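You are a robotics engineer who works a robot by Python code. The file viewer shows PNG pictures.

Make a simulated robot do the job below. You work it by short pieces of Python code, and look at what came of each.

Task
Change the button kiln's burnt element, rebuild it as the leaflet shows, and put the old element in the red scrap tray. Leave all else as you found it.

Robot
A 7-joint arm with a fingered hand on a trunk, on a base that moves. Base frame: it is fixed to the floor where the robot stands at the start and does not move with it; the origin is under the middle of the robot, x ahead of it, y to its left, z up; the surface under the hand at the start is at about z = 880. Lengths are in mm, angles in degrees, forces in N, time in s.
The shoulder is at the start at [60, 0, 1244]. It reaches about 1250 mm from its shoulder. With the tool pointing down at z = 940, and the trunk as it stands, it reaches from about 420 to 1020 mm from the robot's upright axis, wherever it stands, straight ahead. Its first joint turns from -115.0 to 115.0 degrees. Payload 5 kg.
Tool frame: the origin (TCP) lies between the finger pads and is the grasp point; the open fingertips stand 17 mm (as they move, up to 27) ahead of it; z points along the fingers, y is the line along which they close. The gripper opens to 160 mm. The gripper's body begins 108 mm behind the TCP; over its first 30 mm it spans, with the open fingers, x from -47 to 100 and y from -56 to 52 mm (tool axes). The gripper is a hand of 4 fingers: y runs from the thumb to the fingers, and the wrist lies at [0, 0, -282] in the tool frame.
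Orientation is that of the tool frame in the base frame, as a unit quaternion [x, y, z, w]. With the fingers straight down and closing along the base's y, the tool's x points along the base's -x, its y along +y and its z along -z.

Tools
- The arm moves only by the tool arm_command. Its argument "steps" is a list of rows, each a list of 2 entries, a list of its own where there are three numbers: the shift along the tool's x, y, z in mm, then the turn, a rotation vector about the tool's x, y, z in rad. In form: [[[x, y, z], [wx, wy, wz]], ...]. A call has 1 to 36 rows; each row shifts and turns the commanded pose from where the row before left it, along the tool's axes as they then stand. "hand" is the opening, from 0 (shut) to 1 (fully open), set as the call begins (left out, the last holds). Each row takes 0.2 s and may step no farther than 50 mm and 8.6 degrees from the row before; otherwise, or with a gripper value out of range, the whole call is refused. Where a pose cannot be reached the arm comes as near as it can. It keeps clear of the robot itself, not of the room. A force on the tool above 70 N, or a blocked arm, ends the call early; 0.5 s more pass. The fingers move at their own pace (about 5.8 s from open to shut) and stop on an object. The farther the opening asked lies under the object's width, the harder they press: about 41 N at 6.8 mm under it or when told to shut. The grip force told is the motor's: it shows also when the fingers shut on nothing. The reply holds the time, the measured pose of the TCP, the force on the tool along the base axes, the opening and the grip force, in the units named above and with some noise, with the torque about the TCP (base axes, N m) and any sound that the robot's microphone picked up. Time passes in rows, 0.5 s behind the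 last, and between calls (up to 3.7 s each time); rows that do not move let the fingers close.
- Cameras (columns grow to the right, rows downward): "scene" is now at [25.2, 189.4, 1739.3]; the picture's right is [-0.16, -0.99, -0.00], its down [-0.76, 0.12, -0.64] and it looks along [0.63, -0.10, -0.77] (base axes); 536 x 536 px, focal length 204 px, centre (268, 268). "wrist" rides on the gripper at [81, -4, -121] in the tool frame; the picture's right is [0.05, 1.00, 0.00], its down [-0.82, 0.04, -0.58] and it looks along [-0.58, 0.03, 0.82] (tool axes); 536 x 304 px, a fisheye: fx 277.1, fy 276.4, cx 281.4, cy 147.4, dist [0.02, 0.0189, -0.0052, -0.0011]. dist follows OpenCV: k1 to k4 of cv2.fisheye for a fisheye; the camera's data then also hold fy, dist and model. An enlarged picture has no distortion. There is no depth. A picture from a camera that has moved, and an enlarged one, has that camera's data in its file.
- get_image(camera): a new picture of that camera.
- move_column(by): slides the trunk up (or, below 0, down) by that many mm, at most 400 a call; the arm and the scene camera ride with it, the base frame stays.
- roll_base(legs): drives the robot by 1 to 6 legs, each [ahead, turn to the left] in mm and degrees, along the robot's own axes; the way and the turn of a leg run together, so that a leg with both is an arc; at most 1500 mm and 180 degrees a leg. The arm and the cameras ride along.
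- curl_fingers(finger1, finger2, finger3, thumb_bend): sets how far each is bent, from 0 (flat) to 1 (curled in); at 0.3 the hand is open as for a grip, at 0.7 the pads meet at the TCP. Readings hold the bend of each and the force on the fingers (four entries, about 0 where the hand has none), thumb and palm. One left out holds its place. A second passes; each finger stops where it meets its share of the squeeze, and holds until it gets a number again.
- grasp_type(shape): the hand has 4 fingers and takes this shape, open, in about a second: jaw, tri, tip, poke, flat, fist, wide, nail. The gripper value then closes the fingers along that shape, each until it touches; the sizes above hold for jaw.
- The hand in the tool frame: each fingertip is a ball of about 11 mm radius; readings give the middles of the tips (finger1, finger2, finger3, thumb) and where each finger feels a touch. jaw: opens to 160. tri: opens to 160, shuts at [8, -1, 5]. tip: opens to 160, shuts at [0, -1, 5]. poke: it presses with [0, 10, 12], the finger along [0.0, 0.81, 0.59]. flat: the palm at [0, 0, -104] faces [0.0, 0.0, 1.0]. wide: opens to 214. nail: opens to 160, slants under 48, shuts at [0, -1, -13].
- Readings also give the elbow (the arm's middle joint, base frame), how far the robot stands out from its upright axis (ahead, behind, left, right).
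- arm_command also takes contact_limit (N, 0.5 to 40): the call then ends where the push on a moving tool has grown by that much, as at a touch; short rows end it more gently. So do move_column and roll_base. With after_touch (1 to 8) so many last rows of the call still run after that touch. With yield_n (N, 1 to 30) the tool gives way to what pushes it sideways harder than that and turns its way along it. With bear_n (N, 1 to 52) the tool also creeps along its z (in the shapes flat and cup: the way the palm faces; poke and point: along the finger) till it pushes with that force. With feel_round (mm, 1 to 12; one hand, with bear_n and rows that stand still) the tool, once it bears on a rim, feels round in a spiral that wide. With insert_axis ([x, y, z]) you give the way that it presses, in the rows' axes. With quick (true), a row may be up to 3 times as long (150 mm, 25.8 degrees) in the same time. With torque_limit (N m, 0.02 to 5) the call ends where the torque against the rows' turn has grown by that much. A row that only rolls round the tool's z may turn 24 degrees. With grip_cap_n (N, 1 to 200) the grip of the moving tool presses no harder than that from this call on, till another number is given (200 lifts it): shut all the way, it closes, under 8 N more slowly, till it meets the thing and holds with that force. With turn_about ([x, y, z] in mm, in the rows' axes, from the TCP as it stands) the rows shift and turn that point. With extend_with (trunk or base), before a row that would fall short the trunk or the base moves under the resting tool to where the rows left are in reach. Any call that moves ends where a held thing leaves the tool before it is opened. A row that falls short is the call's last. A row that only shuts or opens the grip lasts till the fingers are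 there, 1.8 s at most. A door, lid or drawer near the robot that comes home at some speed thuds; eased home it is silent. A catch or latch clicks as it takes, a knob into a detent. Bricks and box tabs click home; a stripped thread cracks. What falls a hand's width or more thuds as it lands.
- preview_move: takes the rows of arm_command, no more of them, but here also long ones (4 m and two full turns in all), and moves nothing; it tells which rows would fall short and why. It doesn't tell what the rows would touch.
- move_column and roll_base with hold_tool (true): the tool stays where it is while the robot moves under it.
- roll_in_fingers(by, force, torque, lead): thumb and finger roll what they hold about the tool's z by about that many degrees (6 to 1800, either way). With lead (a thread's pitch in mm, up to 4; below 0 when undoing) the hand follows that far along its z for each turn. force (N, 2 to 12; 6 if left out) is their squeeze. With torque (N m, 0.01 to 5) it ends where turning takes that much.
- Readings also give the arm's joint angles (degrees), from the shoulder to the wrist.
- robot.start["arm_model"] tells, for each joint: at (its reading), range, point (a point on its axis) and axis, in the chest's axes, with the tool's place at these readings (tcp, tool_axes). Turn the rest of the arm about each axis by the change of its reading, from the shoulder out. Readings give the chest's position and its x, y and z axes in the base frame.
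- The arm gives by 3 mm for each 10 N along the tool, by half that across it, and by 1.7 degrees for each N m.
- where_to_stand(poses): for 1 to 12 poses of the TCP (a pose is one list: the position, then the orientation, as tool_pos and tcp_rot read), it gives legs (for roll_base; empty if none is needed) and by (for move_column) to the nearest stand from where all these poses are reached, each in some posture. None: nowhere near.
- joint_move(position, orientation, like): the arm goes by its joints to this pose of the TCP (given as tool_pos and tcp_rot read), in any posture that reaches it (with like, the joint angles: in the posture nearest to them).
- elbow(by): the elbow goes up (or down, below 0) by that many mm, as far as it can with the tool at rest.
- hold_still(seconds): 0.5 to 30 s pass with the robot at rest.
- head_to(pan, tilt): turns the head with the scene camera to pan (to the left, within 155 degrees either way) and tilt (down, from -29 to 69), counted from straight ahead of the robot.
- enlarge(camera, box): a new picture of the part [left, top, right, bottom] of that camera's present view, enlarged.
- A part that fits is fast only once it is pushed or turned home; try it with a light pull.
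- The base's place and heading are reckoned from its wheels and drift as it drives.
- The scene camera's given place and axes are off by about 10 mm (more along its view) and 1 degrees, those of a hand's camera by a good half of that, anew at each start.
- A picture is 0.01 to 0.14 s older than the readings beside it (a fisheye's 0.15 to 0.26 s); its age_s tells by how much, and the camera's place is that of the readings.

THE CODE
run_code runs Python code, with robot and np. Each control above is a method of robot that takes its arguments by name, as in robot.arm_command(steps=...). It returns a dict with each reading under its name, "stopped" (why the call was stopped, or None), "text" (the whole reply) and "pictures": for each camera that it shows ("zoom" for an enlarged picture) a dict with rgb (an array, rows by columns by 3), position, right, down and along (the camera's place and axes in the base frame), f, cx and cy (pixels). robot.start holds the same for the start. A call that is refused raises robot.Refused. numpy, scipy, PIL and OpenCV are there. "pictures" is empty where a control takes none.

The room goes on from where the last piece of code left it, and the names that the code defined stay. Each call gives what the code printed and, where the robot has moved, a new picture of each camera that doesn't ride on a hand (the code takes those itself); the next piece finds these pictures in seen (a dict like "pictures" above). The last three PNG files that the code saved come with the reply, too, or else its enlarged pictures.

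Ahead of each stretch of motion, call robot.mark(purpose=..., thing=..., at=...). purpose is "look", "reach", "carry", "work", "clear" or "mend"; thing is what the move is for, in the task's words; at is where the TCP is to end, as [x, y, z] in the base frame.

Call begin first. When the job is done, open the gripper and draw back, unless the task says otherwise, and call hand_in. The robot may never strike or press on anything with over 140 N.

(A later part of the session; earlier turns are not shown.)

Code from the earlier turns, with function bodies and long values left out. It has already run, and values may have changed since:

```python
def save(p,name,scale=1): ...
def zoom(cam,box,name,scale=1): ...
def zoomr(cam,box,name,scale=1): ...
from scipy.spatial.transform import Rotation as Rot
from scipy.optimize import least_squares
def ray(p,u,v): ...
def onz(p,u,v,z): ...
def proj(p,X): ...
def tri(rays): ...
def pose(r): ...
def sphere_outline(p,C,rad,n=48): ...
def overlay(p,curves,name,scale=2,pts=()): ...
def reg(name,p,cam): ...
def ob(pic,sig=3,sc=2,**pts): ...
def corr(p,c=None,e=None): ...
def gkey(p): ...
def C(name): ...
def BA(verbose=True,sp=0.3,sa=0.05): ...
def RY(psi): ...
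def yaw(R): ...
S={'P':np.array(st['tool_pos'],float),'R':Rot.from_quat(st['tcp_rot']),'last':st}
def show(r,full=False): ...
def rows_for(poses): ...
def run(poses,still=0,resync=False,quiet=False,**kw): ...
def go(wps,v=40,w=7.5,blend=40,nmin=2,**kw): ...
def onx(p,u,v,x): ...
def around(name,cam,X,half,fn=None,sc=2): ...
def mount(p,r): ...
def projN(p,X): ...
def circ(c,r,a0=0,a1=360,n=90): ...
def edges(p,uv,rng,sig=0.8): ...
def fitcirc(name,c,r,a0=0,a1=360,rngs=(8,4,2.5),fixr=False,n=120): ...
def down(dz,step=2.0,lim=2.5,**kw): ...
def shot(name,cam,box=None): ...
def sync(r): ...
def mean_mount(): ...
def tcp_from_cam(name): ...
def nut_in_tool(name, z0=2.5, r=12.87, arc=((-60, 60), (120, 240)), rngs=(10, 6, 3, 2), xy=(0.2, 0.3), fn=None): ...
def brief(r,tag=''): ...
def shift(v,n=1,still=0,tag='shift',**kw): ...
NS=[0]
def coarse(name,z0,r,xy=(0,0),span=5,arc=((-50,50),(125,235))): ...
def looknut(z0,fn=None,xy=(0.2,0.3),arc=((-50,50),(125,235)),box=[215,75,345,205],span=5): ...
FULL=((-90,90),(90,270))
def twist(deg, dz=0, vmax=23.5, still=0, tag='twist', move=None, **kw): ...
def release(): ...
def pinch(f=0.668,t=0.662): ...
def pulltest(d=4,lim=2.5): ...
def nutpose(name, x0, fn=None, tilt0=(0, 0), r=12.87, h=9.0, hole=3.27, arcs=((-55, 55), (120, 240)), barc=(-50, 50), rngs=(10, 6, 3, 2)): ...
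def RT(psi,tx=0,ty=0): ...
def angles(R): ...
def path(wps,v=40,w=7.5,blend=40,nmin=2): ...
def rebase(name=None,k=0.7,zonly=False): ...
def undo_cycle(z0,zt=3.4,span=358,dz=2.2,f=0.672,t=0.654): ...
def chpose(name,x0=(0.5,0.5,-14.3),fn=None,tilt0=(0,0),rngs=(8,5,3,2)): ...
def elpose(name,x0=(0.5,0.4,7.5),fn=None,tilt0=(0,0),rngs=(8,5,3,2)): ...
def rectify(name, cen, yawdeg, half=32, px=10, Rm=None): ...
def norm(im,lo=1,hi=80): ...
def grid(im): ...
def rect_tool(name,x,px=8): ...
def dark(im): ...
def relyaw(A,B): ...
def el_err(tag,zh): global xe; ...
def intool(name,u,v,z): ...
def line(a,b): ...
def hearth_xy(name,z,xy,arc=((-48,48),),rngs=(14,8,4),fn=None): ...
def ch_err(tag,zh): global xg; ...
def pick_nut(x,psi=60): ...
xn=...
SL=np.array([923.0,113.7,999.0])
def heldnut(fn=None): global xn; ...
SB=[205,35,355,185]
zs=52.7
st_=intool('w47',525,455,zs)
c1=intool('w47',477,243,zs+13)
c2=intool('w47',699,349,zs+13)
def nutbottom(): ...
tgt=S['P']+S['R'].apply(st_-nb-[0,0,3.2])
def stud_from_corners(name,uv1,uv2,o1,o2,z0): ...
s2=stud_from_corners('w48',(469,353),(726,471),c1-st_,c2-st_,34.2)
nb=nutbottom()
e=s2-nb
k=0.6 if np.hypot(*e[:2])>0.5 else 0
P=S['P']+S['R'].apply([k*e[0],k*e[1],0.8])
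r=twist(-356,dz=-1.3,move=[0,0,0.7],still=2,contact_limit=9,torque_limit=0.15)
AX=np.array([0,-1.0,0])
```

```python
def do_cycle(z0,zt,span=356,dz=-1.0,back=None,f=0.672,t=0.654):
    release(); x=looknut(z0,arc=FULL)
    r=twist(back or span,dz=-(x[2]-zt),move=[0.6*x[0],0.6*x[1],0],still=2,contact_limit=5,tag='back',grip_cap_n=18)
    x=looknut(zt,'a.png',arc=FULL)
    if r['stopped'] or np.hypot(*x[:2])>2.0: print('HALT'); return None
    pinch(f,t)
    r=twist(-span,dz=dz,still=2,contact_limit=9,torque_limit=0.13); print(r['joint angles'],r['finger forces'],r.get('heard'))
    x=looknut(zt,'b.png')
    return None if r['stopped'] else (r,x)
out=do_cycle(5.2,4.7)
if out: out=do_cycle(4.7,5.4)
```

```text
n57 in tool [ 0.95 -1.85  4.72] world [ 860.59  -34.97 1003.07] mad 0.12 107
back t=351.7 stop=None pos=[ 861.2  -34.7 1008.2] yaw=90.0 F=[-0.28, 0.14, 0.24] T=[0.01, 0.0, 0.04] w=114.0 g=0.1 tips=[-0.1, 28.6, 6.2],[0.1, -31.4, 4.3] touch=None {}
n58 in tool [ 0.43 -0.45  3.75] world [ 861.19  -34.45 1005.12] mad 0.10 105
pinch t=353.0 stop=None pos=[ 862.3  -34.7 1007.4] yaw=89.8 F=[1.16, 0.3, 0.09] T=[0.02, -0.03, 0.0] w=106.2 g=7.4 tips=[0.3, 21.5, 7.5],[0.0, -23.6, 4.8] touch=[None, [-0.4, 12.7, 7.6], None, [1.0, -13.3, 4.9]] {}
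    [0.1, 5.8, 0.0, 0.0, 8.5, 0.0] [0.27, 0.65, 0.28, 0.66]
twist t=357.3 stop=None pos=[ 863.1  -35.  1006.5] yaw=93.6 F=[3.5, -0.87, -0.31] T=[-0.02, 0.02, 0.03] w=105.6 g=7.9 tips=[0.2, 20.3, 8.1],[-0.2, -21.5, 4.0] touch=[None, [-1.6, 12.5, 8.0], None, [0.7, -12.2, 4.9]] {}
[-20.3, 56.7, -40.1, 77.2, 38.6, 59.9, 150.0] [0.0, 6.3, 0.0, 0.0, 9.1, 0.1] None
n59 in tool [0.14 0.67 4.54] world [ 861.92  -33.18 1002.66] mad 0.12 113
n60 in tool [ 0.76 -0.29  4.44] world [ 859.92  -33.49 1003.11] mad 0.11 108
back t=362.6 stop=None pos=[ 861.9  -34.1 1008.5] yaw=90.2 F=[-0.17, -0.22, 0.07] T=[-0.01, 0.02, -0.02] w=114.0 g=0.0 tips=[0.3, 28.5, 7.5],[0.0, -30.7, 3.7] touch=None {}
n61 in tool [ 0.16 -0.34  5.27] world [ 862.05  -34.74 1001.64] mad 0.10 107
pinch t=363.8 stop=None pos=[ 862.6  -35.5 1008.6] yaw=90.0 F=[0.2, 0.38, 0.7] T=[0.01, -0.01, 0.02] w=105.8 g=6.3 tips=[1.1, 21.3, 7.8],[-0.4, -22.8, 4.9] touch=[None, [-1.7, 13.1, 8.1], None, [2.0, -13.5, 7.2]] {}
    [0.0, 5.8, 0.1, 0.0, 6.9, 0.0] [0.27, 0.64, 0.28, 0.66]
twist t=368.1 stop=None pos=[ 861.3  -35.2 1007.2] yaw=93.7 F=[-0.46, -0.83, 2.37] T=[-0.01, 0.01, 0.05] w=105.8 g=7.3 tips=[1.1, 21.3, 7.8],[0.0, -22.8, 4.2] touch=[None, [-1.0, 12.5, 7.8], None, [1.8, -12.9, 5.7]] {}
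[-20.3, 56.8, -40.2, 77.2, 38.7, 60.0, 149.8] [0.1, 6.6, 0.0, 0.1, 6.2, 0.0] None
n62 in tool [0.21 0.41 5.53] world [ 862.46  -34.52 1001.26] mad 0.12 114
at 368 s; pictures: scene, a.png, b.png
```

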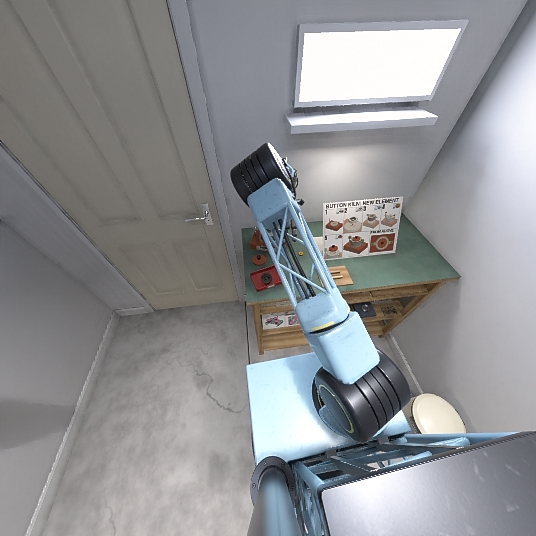

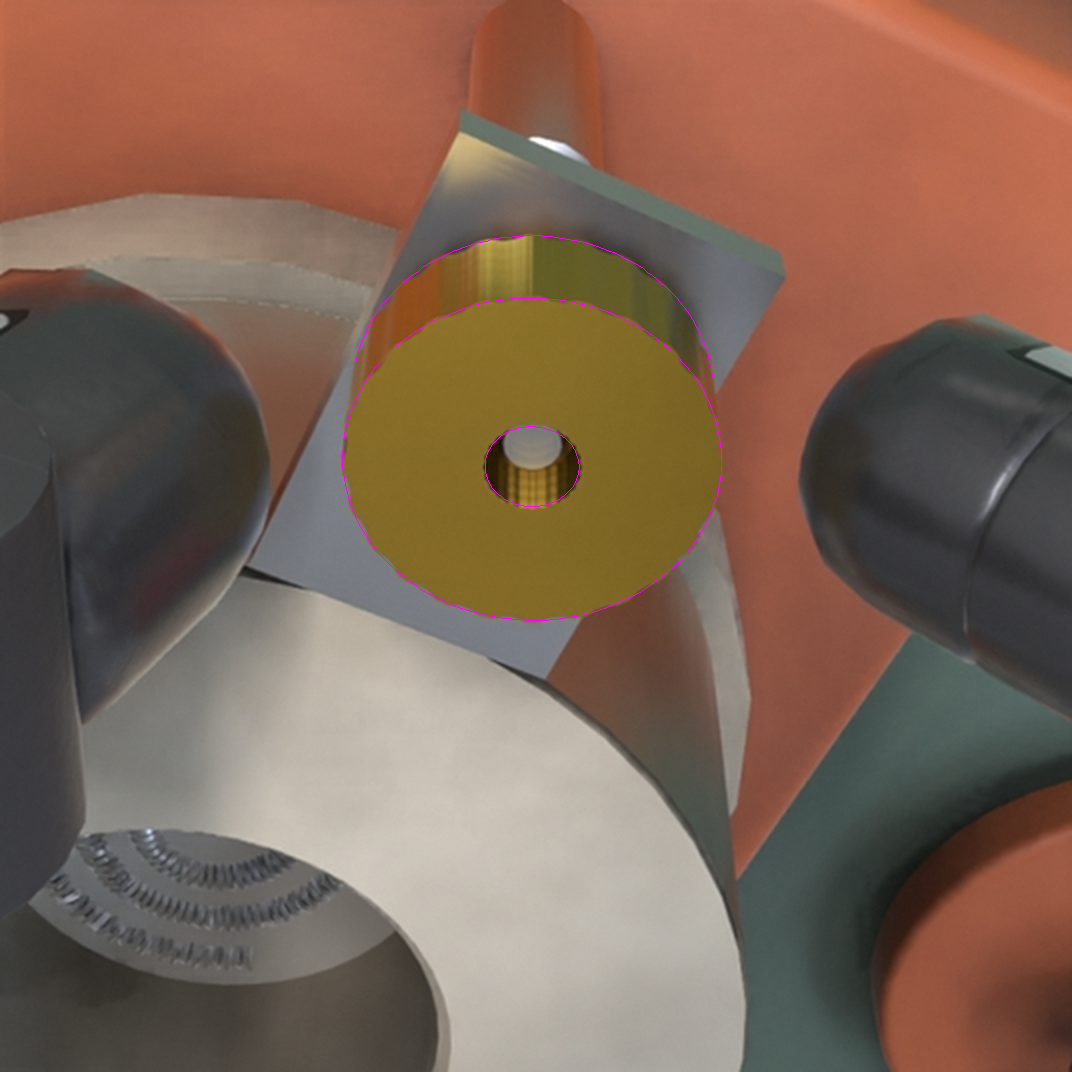

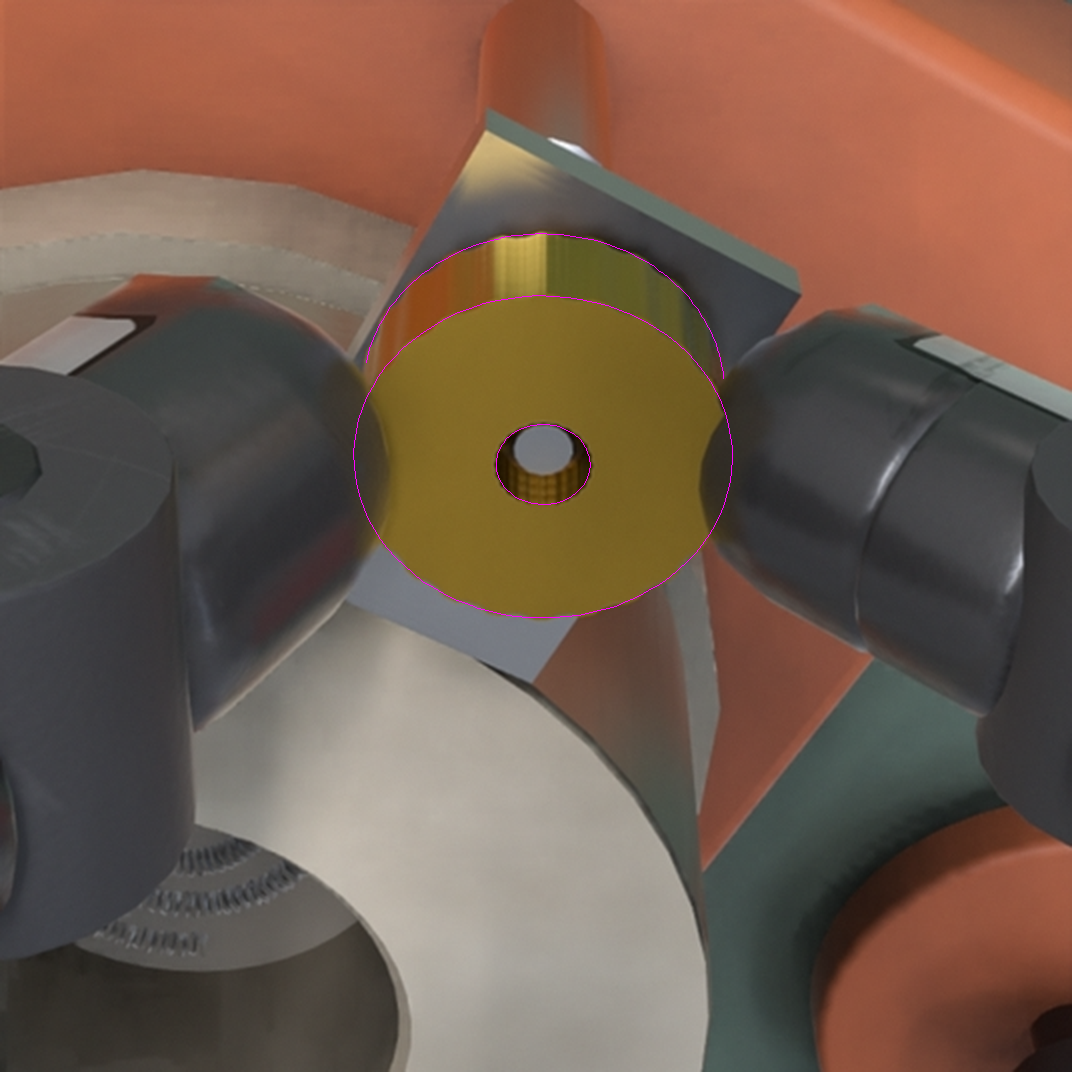

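```python
out=do_cycle(5.0,6.0,dz=-0.6)
```

```text
n63 in tool [0.46 0.44 4.45] world [ 861.42  -34.2  1001.96] mad 0.11 107
back t=373.3 stop=None pos=[ 860.4  -35.5 1007.7] yaw=90.3 F=[-0.04, -0.01, -0.14] T=[-0.02, -0.01, -0.01] w=114.4 g=0.0 tips=[0.3, 29.6, 6.9],[0.0, -31.0, 4.1] touch=None {}
n64 in tool [-0.05 -0.69  5.63] world [ 861.62  -35.22 1001.24] mad 0.11 105
pinch t=374.6 stop=None pos=[ 862.7  -36.1 1007.5] yaw=90.2 F=[1.18, -0.05, 0.79] T=[0.02, -0.05, -0.01] w=106.1 g=8.4 tips=[-0.7, 20.6, 7.8],[-0.5, -23.2, 4.5] touch=[None, [-1.0, 12.9, 7.5], None, [-0.1, -13.0, 7.2]] {}
    [0.0, 6.5, 0.0, 0.0, 9.7, 0.0] [0.27, 0.64, 0.28, 0.66]
twist t=378.9 stop=None pos=[ 862.3  -35.9 1007. ] yaw=94.1 F=[0.38, -0.69, 0.07] T=[0.01, -0.01, 0.03] w=106.1 g=6.8 tips=[-0.7, 20.6, 7.8],[-0.3, -22.8, 3.1] touch=[None, [-0.9, 13.9, 8.5], None, [-0.2, -12.7, 7.8]] {}
[-20.3, 56.6, -40.1, 77.5, 38.6, 59.6, 149.4] [0.0, 6.7, 0.0, 0.1, 6.4, 0.0] None
n65 in tool [-0.9  -0.12  7.1 ] world [ 862.3   -33.72 1001.1 ] mad 0.13 114
at 379 s; pictures: scene, a.png, b.png
```

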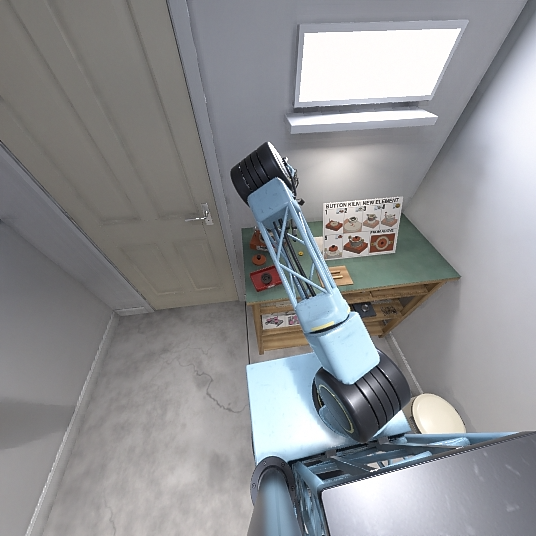

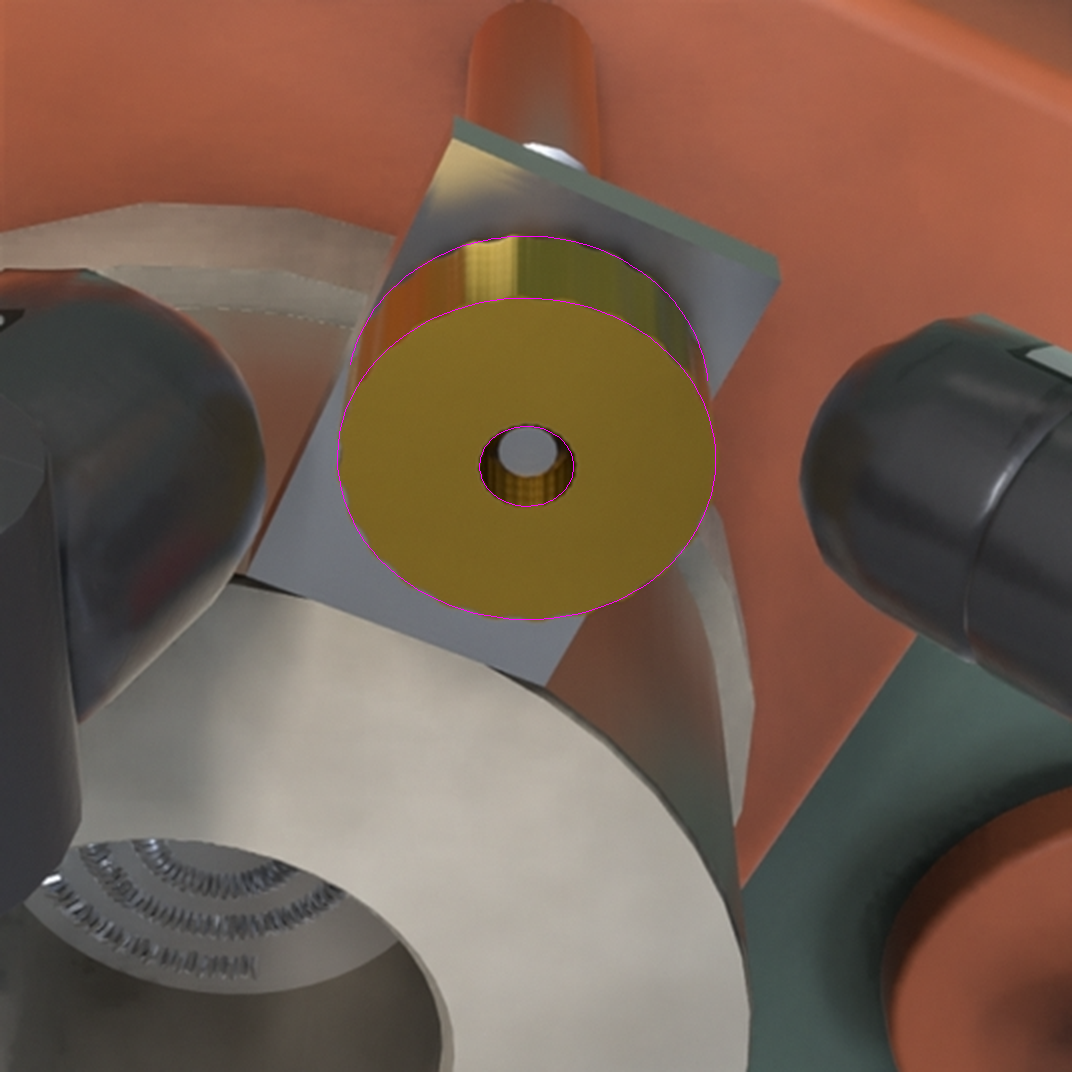

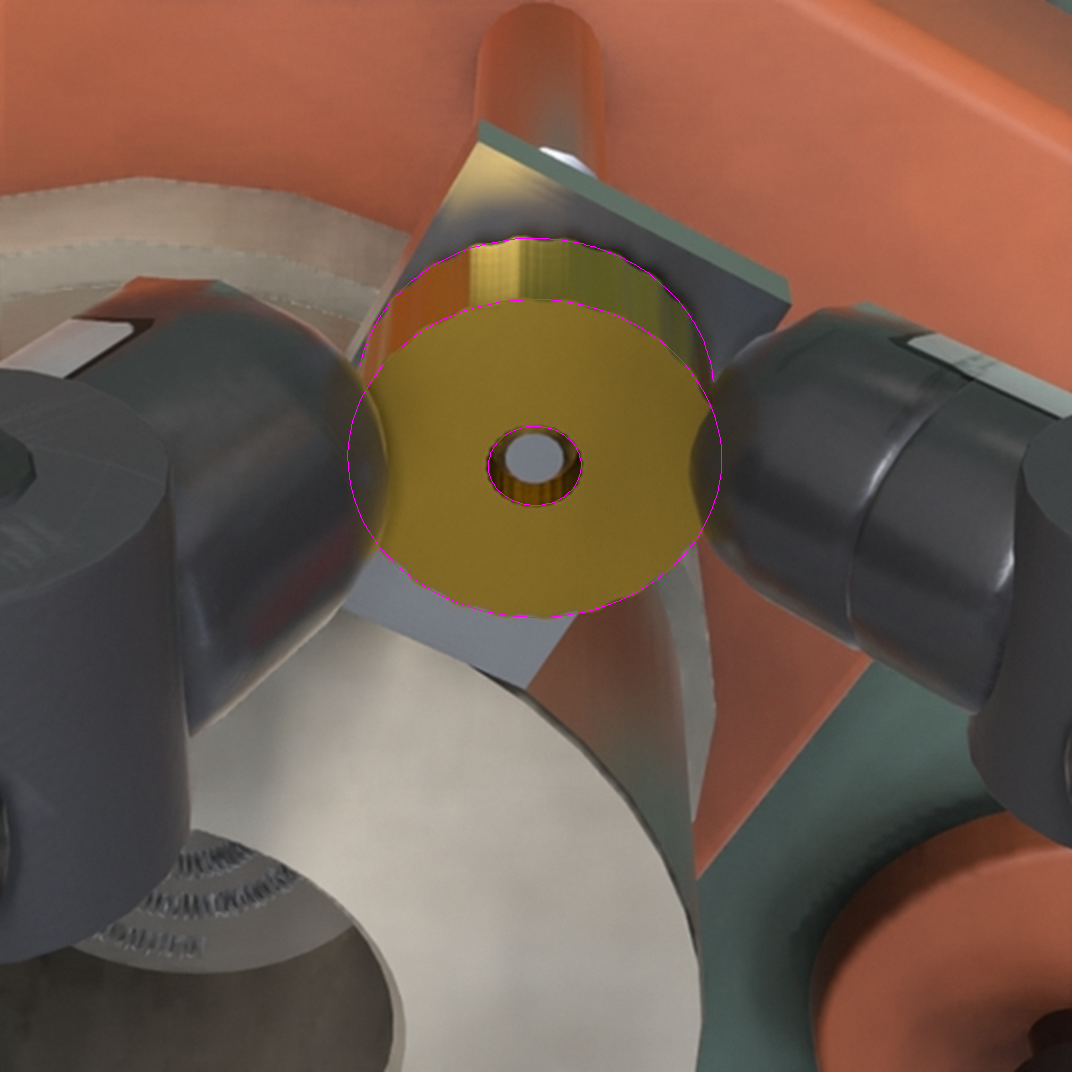

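```python
def knurl_phase(name,x):
    # angle of the knurl's 24 ribs in the room
    P,R=tcp_from_cam(name); p=C(name); c=P+R.apply(x[:3]); y=yaw(R)
    E=np.vstack([edges(p,projN(p,P+R.apply(circ(x[:3],12.87,a,b,240))),3,sig=0.6) for a,b in ((-50,50),(125,235))])
    X=np.array([onz(p,u,v,c[2]) for u,v in E])-c; th=np.arctan2(X[:,1],X[:,0]); rr=np.hypot(X[:,0],X[:,1]); rr=np.clip(rr-np.median(rr),-.3,.3)
    z={n:(rr*np.exp(1j*n*th)).mean() for n in range(20,37)}; n=max(z,key=lambda n:abs(z[n])); return n,round(float(np.degrees(np.angle(z[n]))/n),1)
def tighten_prep(z0,back):
    release(); x=looknut(z0,arc=FULL)
    r=twist(back,dz=-(x[2]-6.8),move=[0.6*x[0],0.6*x[1],0],still=2,contact_limit=5,tag='back',grip_cap_n=42)
    x=looknut(6.8,arc=FULL)
    if r['stopped']: return None
    r=shift([0.6*(x[0]-0.2),0.6*(x[1]-0.3),x[2]-4.0],still=2,contact_limit=3,tag='deeper'); x=looknut(4,arc=FULL)
    pinch(0.69,0.665); x=looknut(4,'a.png'); print(knurl_phase('n%d'%NS[0],x)); return x
x=tighten_prep(7,356)
if x is not None:
    r=twist(-50,vmax=4,still=2,contact_limit=9,torque_limit=0.2,tag='tighten'); print(S['turned'],r['finger forces'],r.get('heard'))
    x=looknut(4,'b.png'); print(knurl_phase('n%d'%NS[0],x))
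```

```text
n66 in tool [-0.49 -0.12  6.89] world [ 861.77  -33.7  1001.23] mad 0.12 107
back t=384.3 stop=None pos=[ 862.   -34.6 1007.8] yaw=90.2 F=[-0.13, -0.17, 0.55] T=[-0.03, -0.01, 0.01] w=113.9 g=0.0 tips=[-0.4, 27.4, 5.5],[-0.2, -30.2, 4.8] touch=None {}
n67 in tool [-0.4  -0.77  7.17] world [863.16 -34.1  999.94] mad 0.11 107
deeper t=385.1 stop=None pos=[ 862.8  -35.  1004.5] yaw=89.8 F=[0.19, 0.15, 0.57] T=[0.03, -0.04, 0.01] w=113.9 g=0.1 tips=[-0.4, 27.4, 5.5],[-0.2, -30.2, 4.8] touch=None {}
n68 in tool [ 0.3  -0.33  3.87] world [ 861.33  -34.61 1000.49] mad 0.11 103
pinch t=386.4 stop=None pos=[ 862.4  -35.  1005.6] yaw=89.8 F=[0.53, -0.18, 1.52] T=[0.0, 0.13, -0.03] w=105.1 g=14.8 tips=[-1.3, 22.1, 10.6],[0.0, -21.1, 5.1] touch=[None, [-0.6, 14.2, 10.5], None, [-1.0, -11.9, 4.8]] {}
    [0.1, 12.3, 0.1, 0.0, 17.1, 0.0] [0.27, 0.63, 0.28, 0.66]
n69 in tool [-0.28  0.35  5.04] world [863.39 -34.37 999.93] mad 0.12 110
(24, -3.9)
tighten t=389.5 stop=None pos=[ 865.5  -36.4 1004.2] yaw=40.3 F=[3.49, -2.79, 0.47] T=[0.04, 0.1, 0.05] w=103.8 g=13.4 tips=[-1.3, 22.1, 10.6],[0.3, -20.2, 4.1] touch=[None, [0.1, 15.1, 10.1], None, [0.5, -9.9, 4.1]] {}
-50 [0.0, 11.5, 0.0, 0.1, 15.8, 0.0] None
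n70 in tool [0.34 2.32 3.62] world [ 862.59  -33.64 1001.2 ] mad 0.12 117
(24, 2.4)
at 390 s; pictures: scene, a.png, b.png
```

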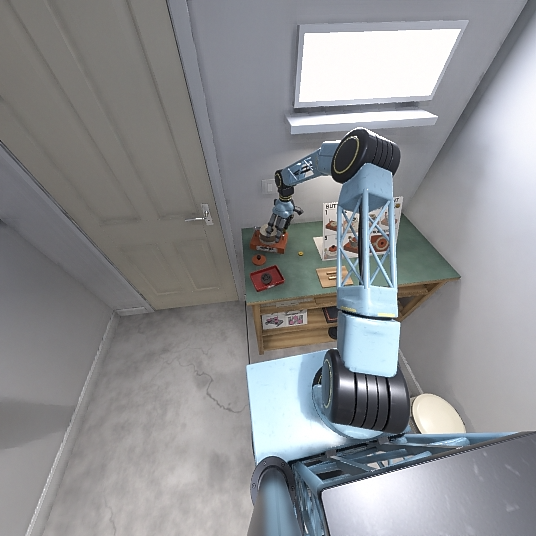

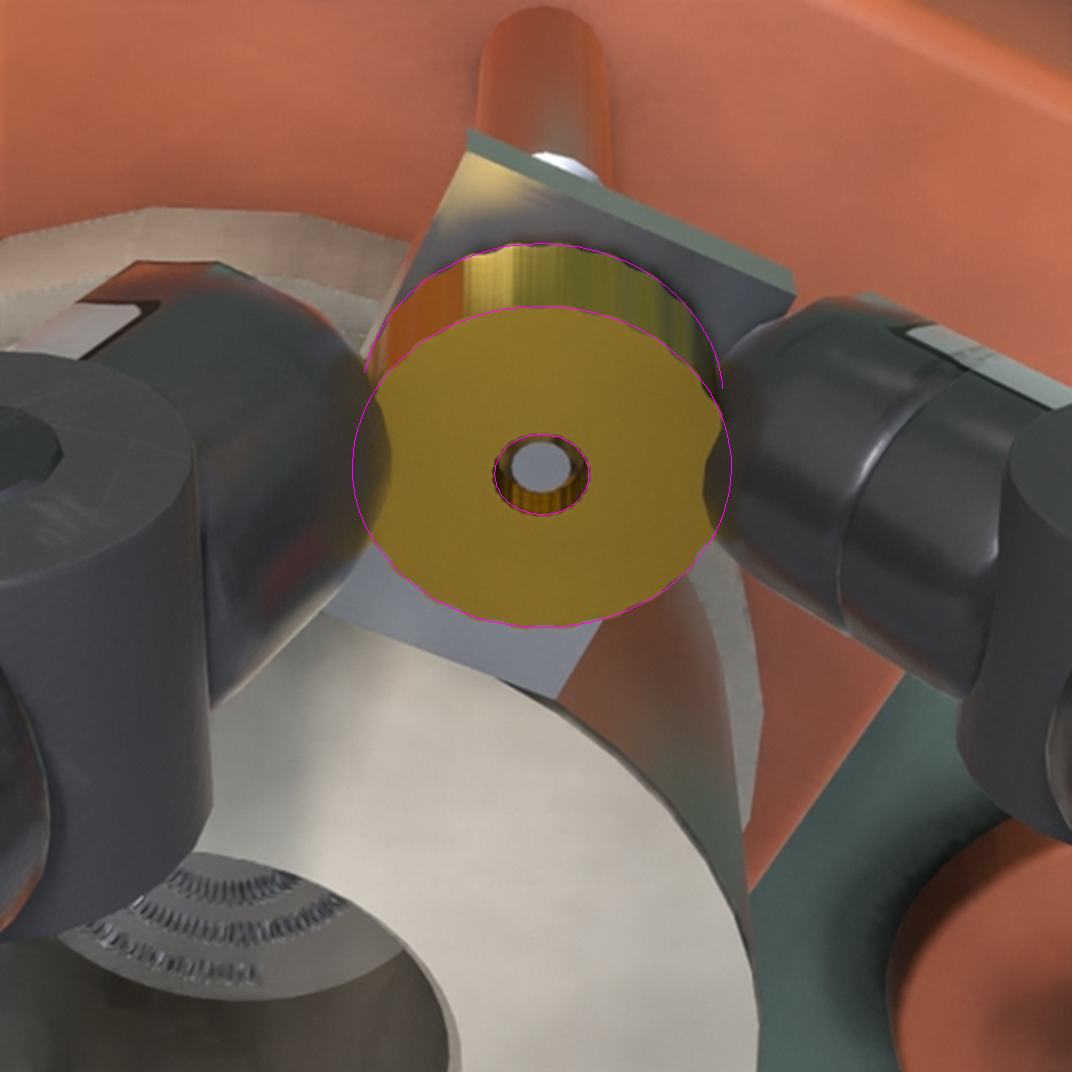

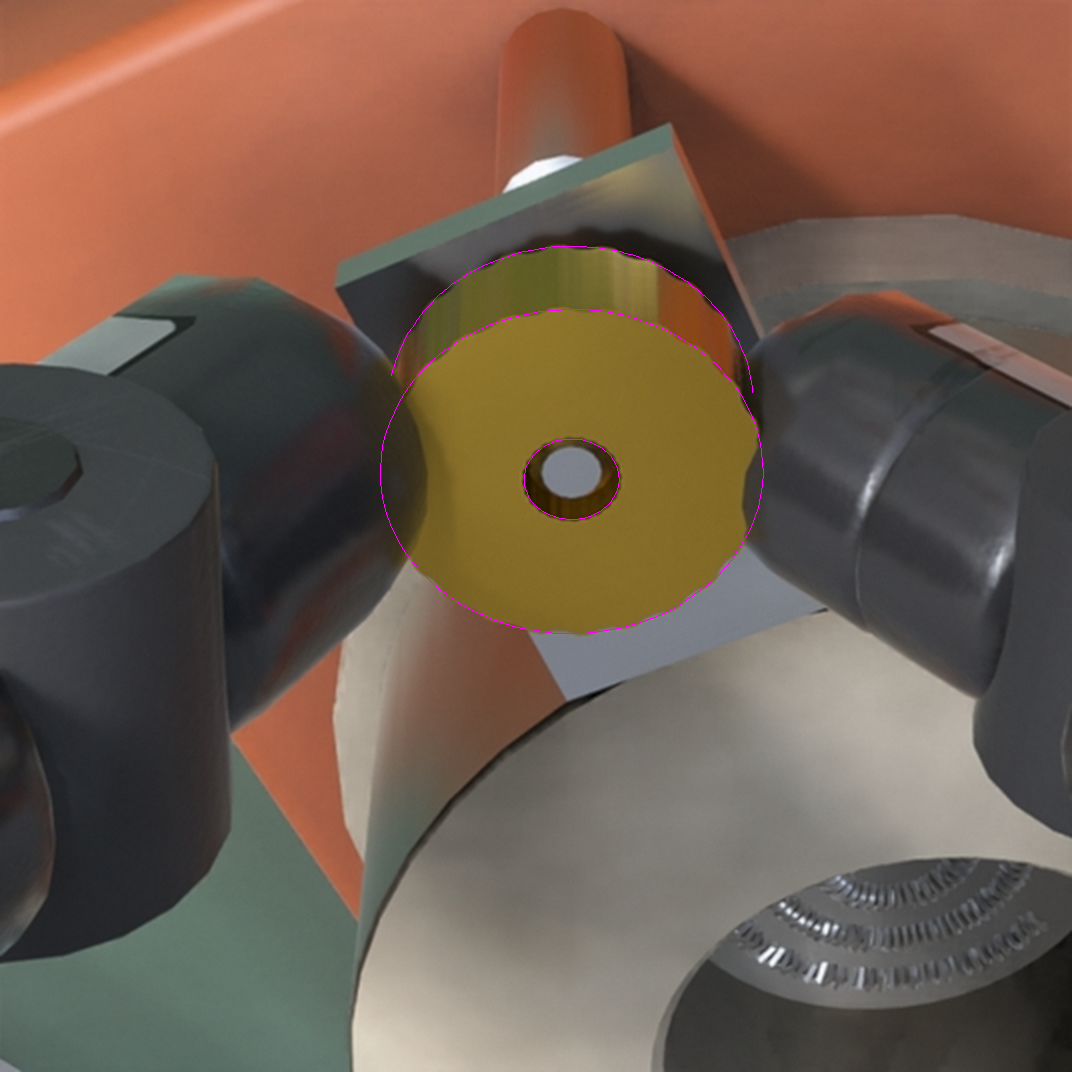

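```python
import io,contextlib
def depth(name,x0,d0=1.0):
    with contextlib.redirect_stdout(io.StringIO()):
        x,w=nut_in_tool(name,z0=x0[2],xy=x0[:2],arc=((-50,50),(125,235)),rngs=(4,2))
        ch,rh=fitcirc(name,w,3.27,rngs=(2.5,1.5),n=200)
        cs,rs=fitcirc(name,w-[0,0,d0],2.0,rngs=(3,2,1.5),n=200)
    o,d=ray(C(name),*proj(C(name),cs)); t=((ch-o)[:2]@d[:2])/(d[:2]@d[:2])
    return round(float(ch[2]-(o+d*t)[2]),3),round(float(rs),2),knurl_phase(name,x)
for n,x0,d0 in (('w9_k',(0.08,0.73,2.47),1),('n28',(0.77,-1.04,6.26),1),('n29',(0.17,-0.16,7.57),1),('n30',(-1.08,-1.4,8.96),1.5),('n31',(-0.34,-2.99,6.82),1.5),('n62',(0.21,0.41,5.53),2),('n63',(0.46,0.44,4.45),2),('n64',(-0.05,-0.69,5.63),2),('n65',(-0.9,-0.12,7.1),1),('n66',(-0.49,-0.12,6.89),1),('n67',(-0.4,-0.77,7.17),1),('n68',(0.3,-0.33,3.87),1),('n69',(-0.28,0.35,5.04),1),('n70',(0.34,2.32,3.62),1)):
    print(n,depth(n,x0,d0))
```

```text
w9_k (0.962, 2.02, (24, 5.6))
n28 (0.944, 2.04, (24, 2.2))
n29 (0.924, 2.04, (24, 2.1))
n30 (1.429, 2.02, (24, -4.9))
n31 (1.469, 2.02, (24, -4.7))
n62 (1.973, 2.02, (24, 5.9))
n63 (1.982, 2.01, (24, 5.7))
n64 (1.965, 2.01, (24, 6.2))
n65 (1.019, 2.02, (24, -3.6))
n66 (0.995, 2.03, (24, -3.8))
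n67 (1.002, 2.02, (24, -3.7))
n68 (1.0, 2.02, (24, -3.8))
n69 (0.984, 2.02, (24, -3.9))
n70 (0.886, 2.02, (24, 2.4))
at 390 s; pictures: none, as the robot has not moved
```

```python
robot.mark(purpose='clear',thing="right thumb nut",at=[862,-34,1040])
r=release(); x=looknut(4,arc=FULL); print(depth('n%d'%NS[0],x)); rebase('n%d'%NS[0])
robot.mark(purpose='reach',thing="left thumb nut",at=[767,-118,899])
P=S['P'].copy()
r=go([((P[0],P[1],1045),40),((767.5,-118,1030),60,-0.5),((767.5,-118,922),60,-0.5)],v=28,blend=[18,40],hand=0.235,grip_cap_n=8,still=3)
x=looknut(28,'a.png',arc=FULL); rebase('n%d'%NS[0])
around('s50','scene',[892,40,970],24,'b.png')
```

```text
n71 in tool [1.3  0.04 3.86] world [861.89 -33.33 999.67] mad 0.11 108
(0.919, 2.02, (24, 2.2))
rebase [ 0.25  0.17 -0.99]
t=393.7 stop=None pos=[ 765.9 -118.5  923. ] yaw=59.90 tilt=[-0.53  0.23] cmd=[ 767.5 -118.   922. ] F=[0.0, 0.0, 0.6] T=[0.01, 0.02, 0.01] w=36.0 g=0.1 ff=[0.0, 0.0, 0.1, 0.0, 0.0, 0.1]
    {'mean force': [0.28, 0.07, 0.07], 'fingertips': [[29.8, 122.9, -13.2], [-0.3, 29.2, 7.5], [-29.9, 125.2, -14.8], [-0.8, -32.4, 4.4]], "joints allow a turn about the tool's z of": [360.0, -50.0]}
n72 in tool [-1.4  -0.61 28.06] world [ 767.33 -116.56  894.53] mad 0.12 115
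rebase [-0.97  0.    0.56]
at 394 s; pictures: scene, a.png, b.png
```

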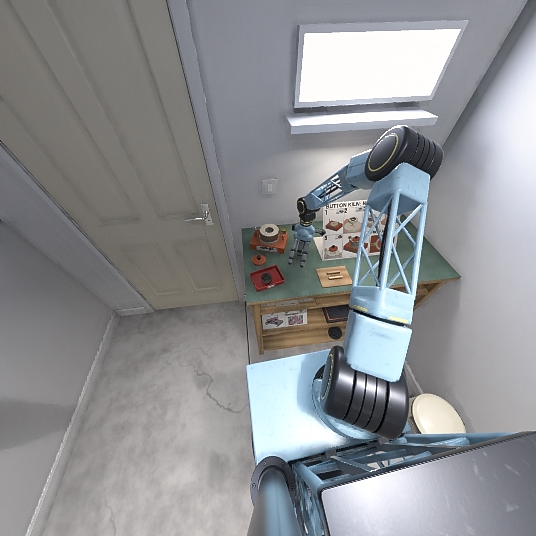

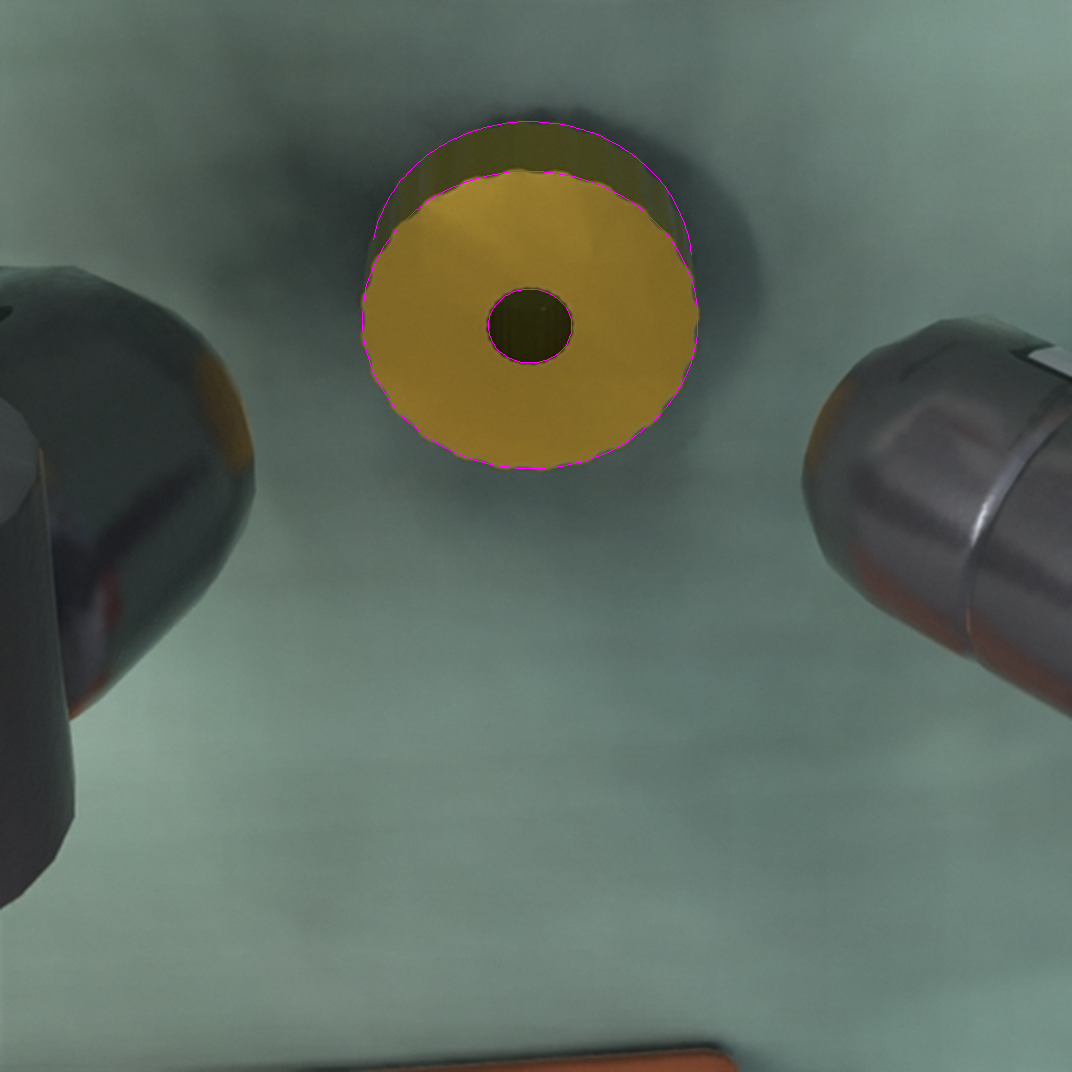

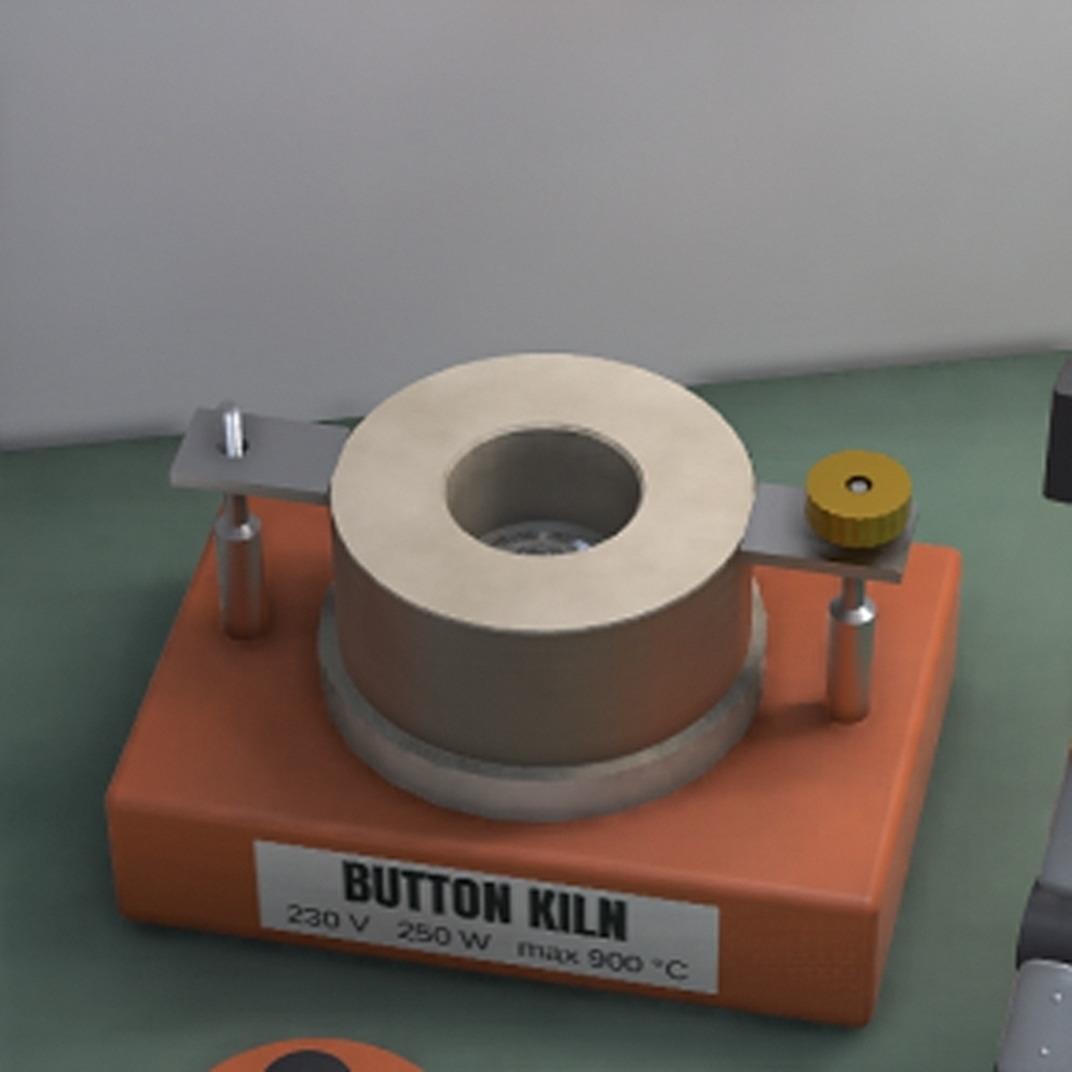

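```python
import inspect
print(x, S['P'], SB, AX)
shot('L0','wrist',[215,75,345,205])
```

```text
[-1.4  -0.61 28.06] [ 766.53 -118.    922.56] [205, 35, 355, 185] [ 0. -1.  0.]
at 394 s; pictures: 408_zoom.png
```

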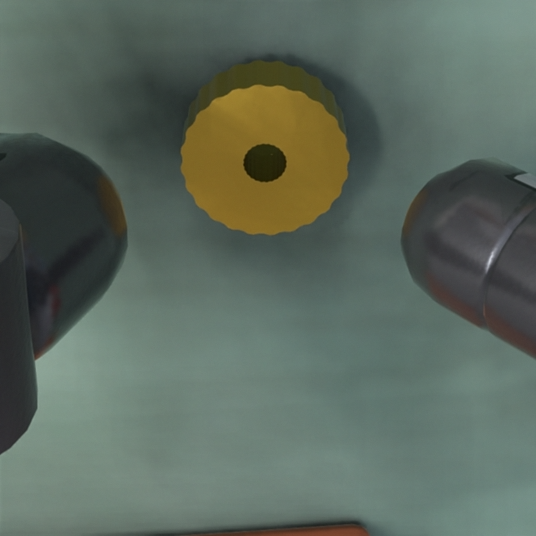

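```python
x=pick_nut(x)
print(x, S['P'])
```

```text
touch t=397.0 stop=stopped in row 8: the force on the tool changed by as much as was asked; the commanded pose now lies on the row's line, as far along as the tool got pos=[ 768.6 -118.1  899.2] yaw=59.9 F=[0.6, 0.4, 0.8] T=[0.01, 0.03, -0.01] w=36.0 g=0.0 tips=[-0.3, 29.2, 7.5],[-0.8, -32.4, 4.4] touch=[None, None, None, [-2.4, -35.9, 18.7]] {}
[0.0, 0.0, 0.0, 0.0, 0.6, 0.0]
n73 in tool [0.79 1.08 4.51] world [ 767.67 -117.11  894.86] mad 0.11 105
[0.79 1.08 4.51] [ 767.88 -116.94  899.2 ]
at 397 s; pictures: scene, 411_zoom.png
```

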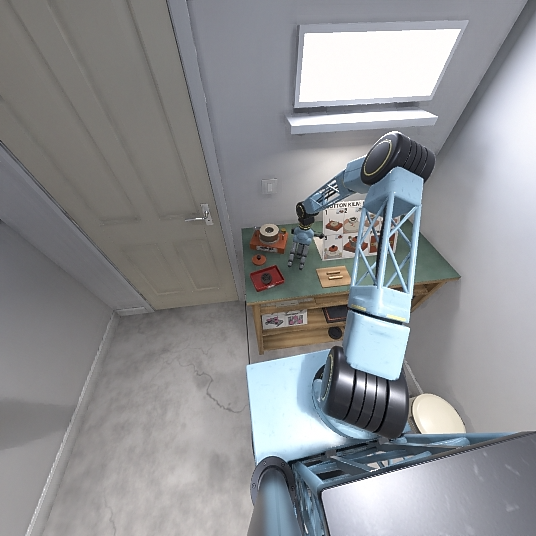

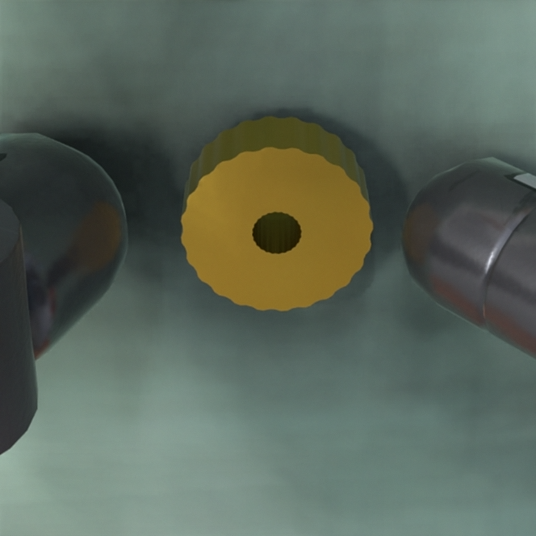

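```python
r=run([],still=6,hand=0,grip_cap_n=8,quiet=True); brief(r,'close'); print(r['finger forces'])
NS[0]+=1; n='n%d'%NS[0]; shot(n,'wrist',[215,75,345,205]); xn=nutpose(n,[0.4,-0.8,4.3],'a.png')
rebase(n,zonly=True,k=0.5)
```

```text
close t=399.4 stop=None pos=[ 768.6 -118.2  899. ] yaw=59.9 F=[0.23, -0.11, 0.6] T=[0.01, -0.01, 0.03] w=22.4 g=8.0 tips=[0.3, 19.7, 5.3],[-0.3, -24.1, 3.6] touch=[None, [-0.4, 11.4, 5.6], None, [0.7, -14.9, 5.1]] {}
[0.0, 6.3, 0.0, 0.0, 7.0, 0.0]
n74 pos [ 0.58 -0.74  4.28] tilt about x,y [-0.52 -1.21] world [ 769.34 -117.93  894.86] mad 0.09 196
rebase [ 0.    0.   -0.06]
at 399 s; pictures: scene, a.png
```

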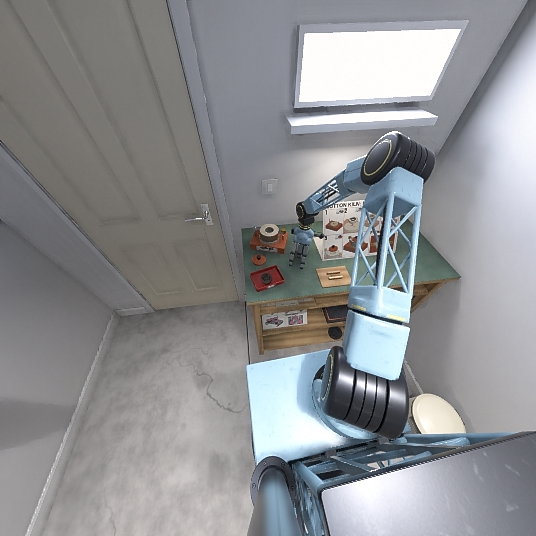

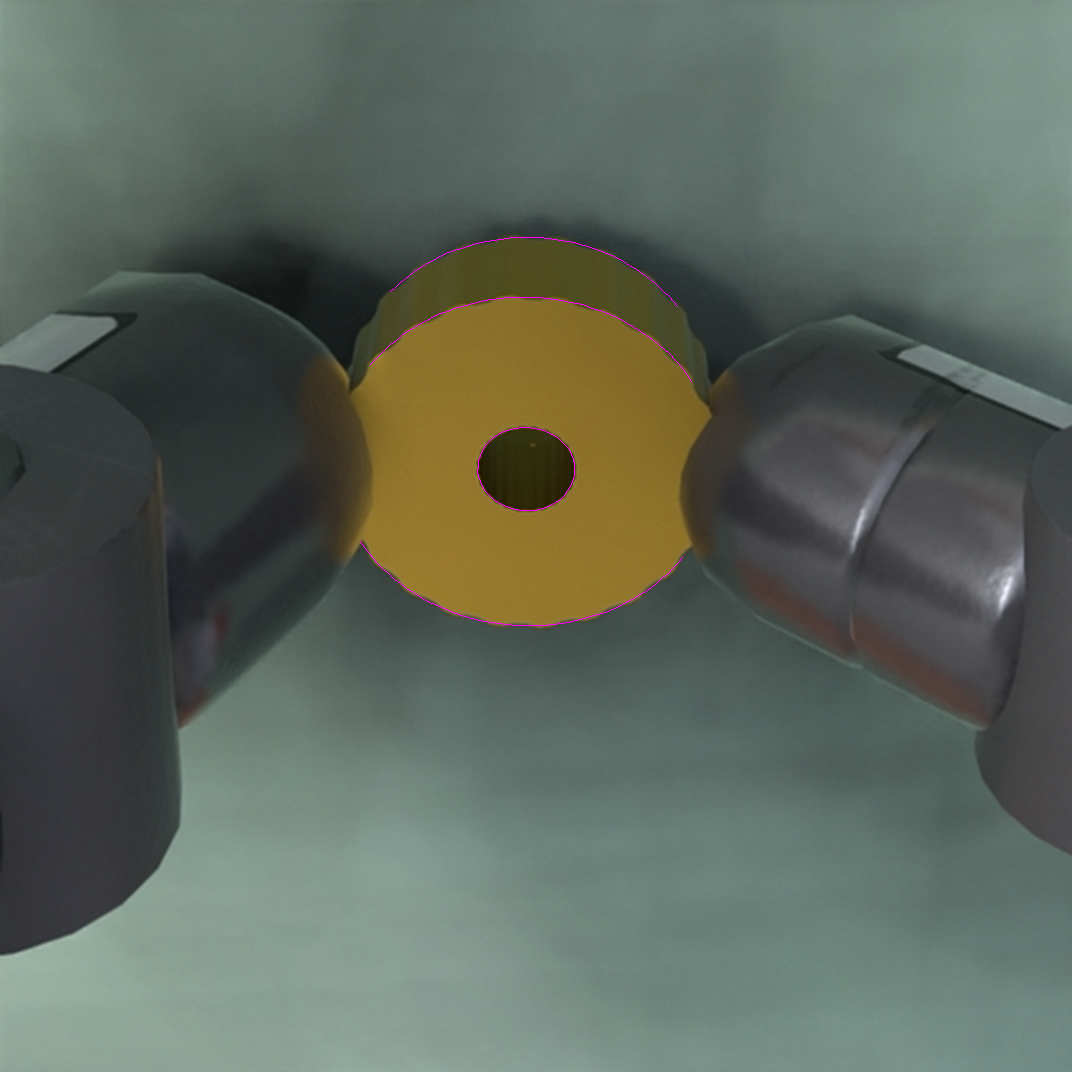

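```python
psi=100
H=np.array(SL)-RY(psi).apply([xn[0],xn[1],0])
robot.mark(purpose='carry',thing='left thumb nut',at=[float(H[0]),float(H[1]),1010.0])
r=go([((S['P'][0],S['P'][1],1050),70,0),((H[0],H[1],1052),psi,0)],v=28,blend=50,still=3,quiet=True); brief(r,'hover'); print(r['joint angles'])
heldnut()
p=shot('sl1','wrist',SB); save(p,'a.png',2)
print(tcp_from_cam('sl1')[0], S['P'], np.array(proj(C('sl1'),np.array(SL)))*2)
```

```text
hover t=403.6 stop=None pos=[ 921.2  113.9 1051.3] yaw=99.8 F=[0.29, 0.06, -0.34] T=[0.01, -0.02, 0.01] w=22.2 g=8.1 tips=[0.3, 19.7, 5.3],[-0.3, -24.1, 3.6] touch=[None, [-0.3, 11.4, 6.1], None, [0.0, -12.6, 4.9]] {}
[10.7, 61.1, 40.2, 60.2, -37.0, 70.1, -164.0]
n75 pos [ 0.52 -0.58  4.48] tilt about x,y [ 0.12 -1.13] world [ 921.77  113.19 1047.03] mad 0.09 191
[ 921.1   113.61 1051.5 ] [ 922.17  114.14 1052.  ] [521.33 456.21]
at 404 s; pictures: scene, a.png
```

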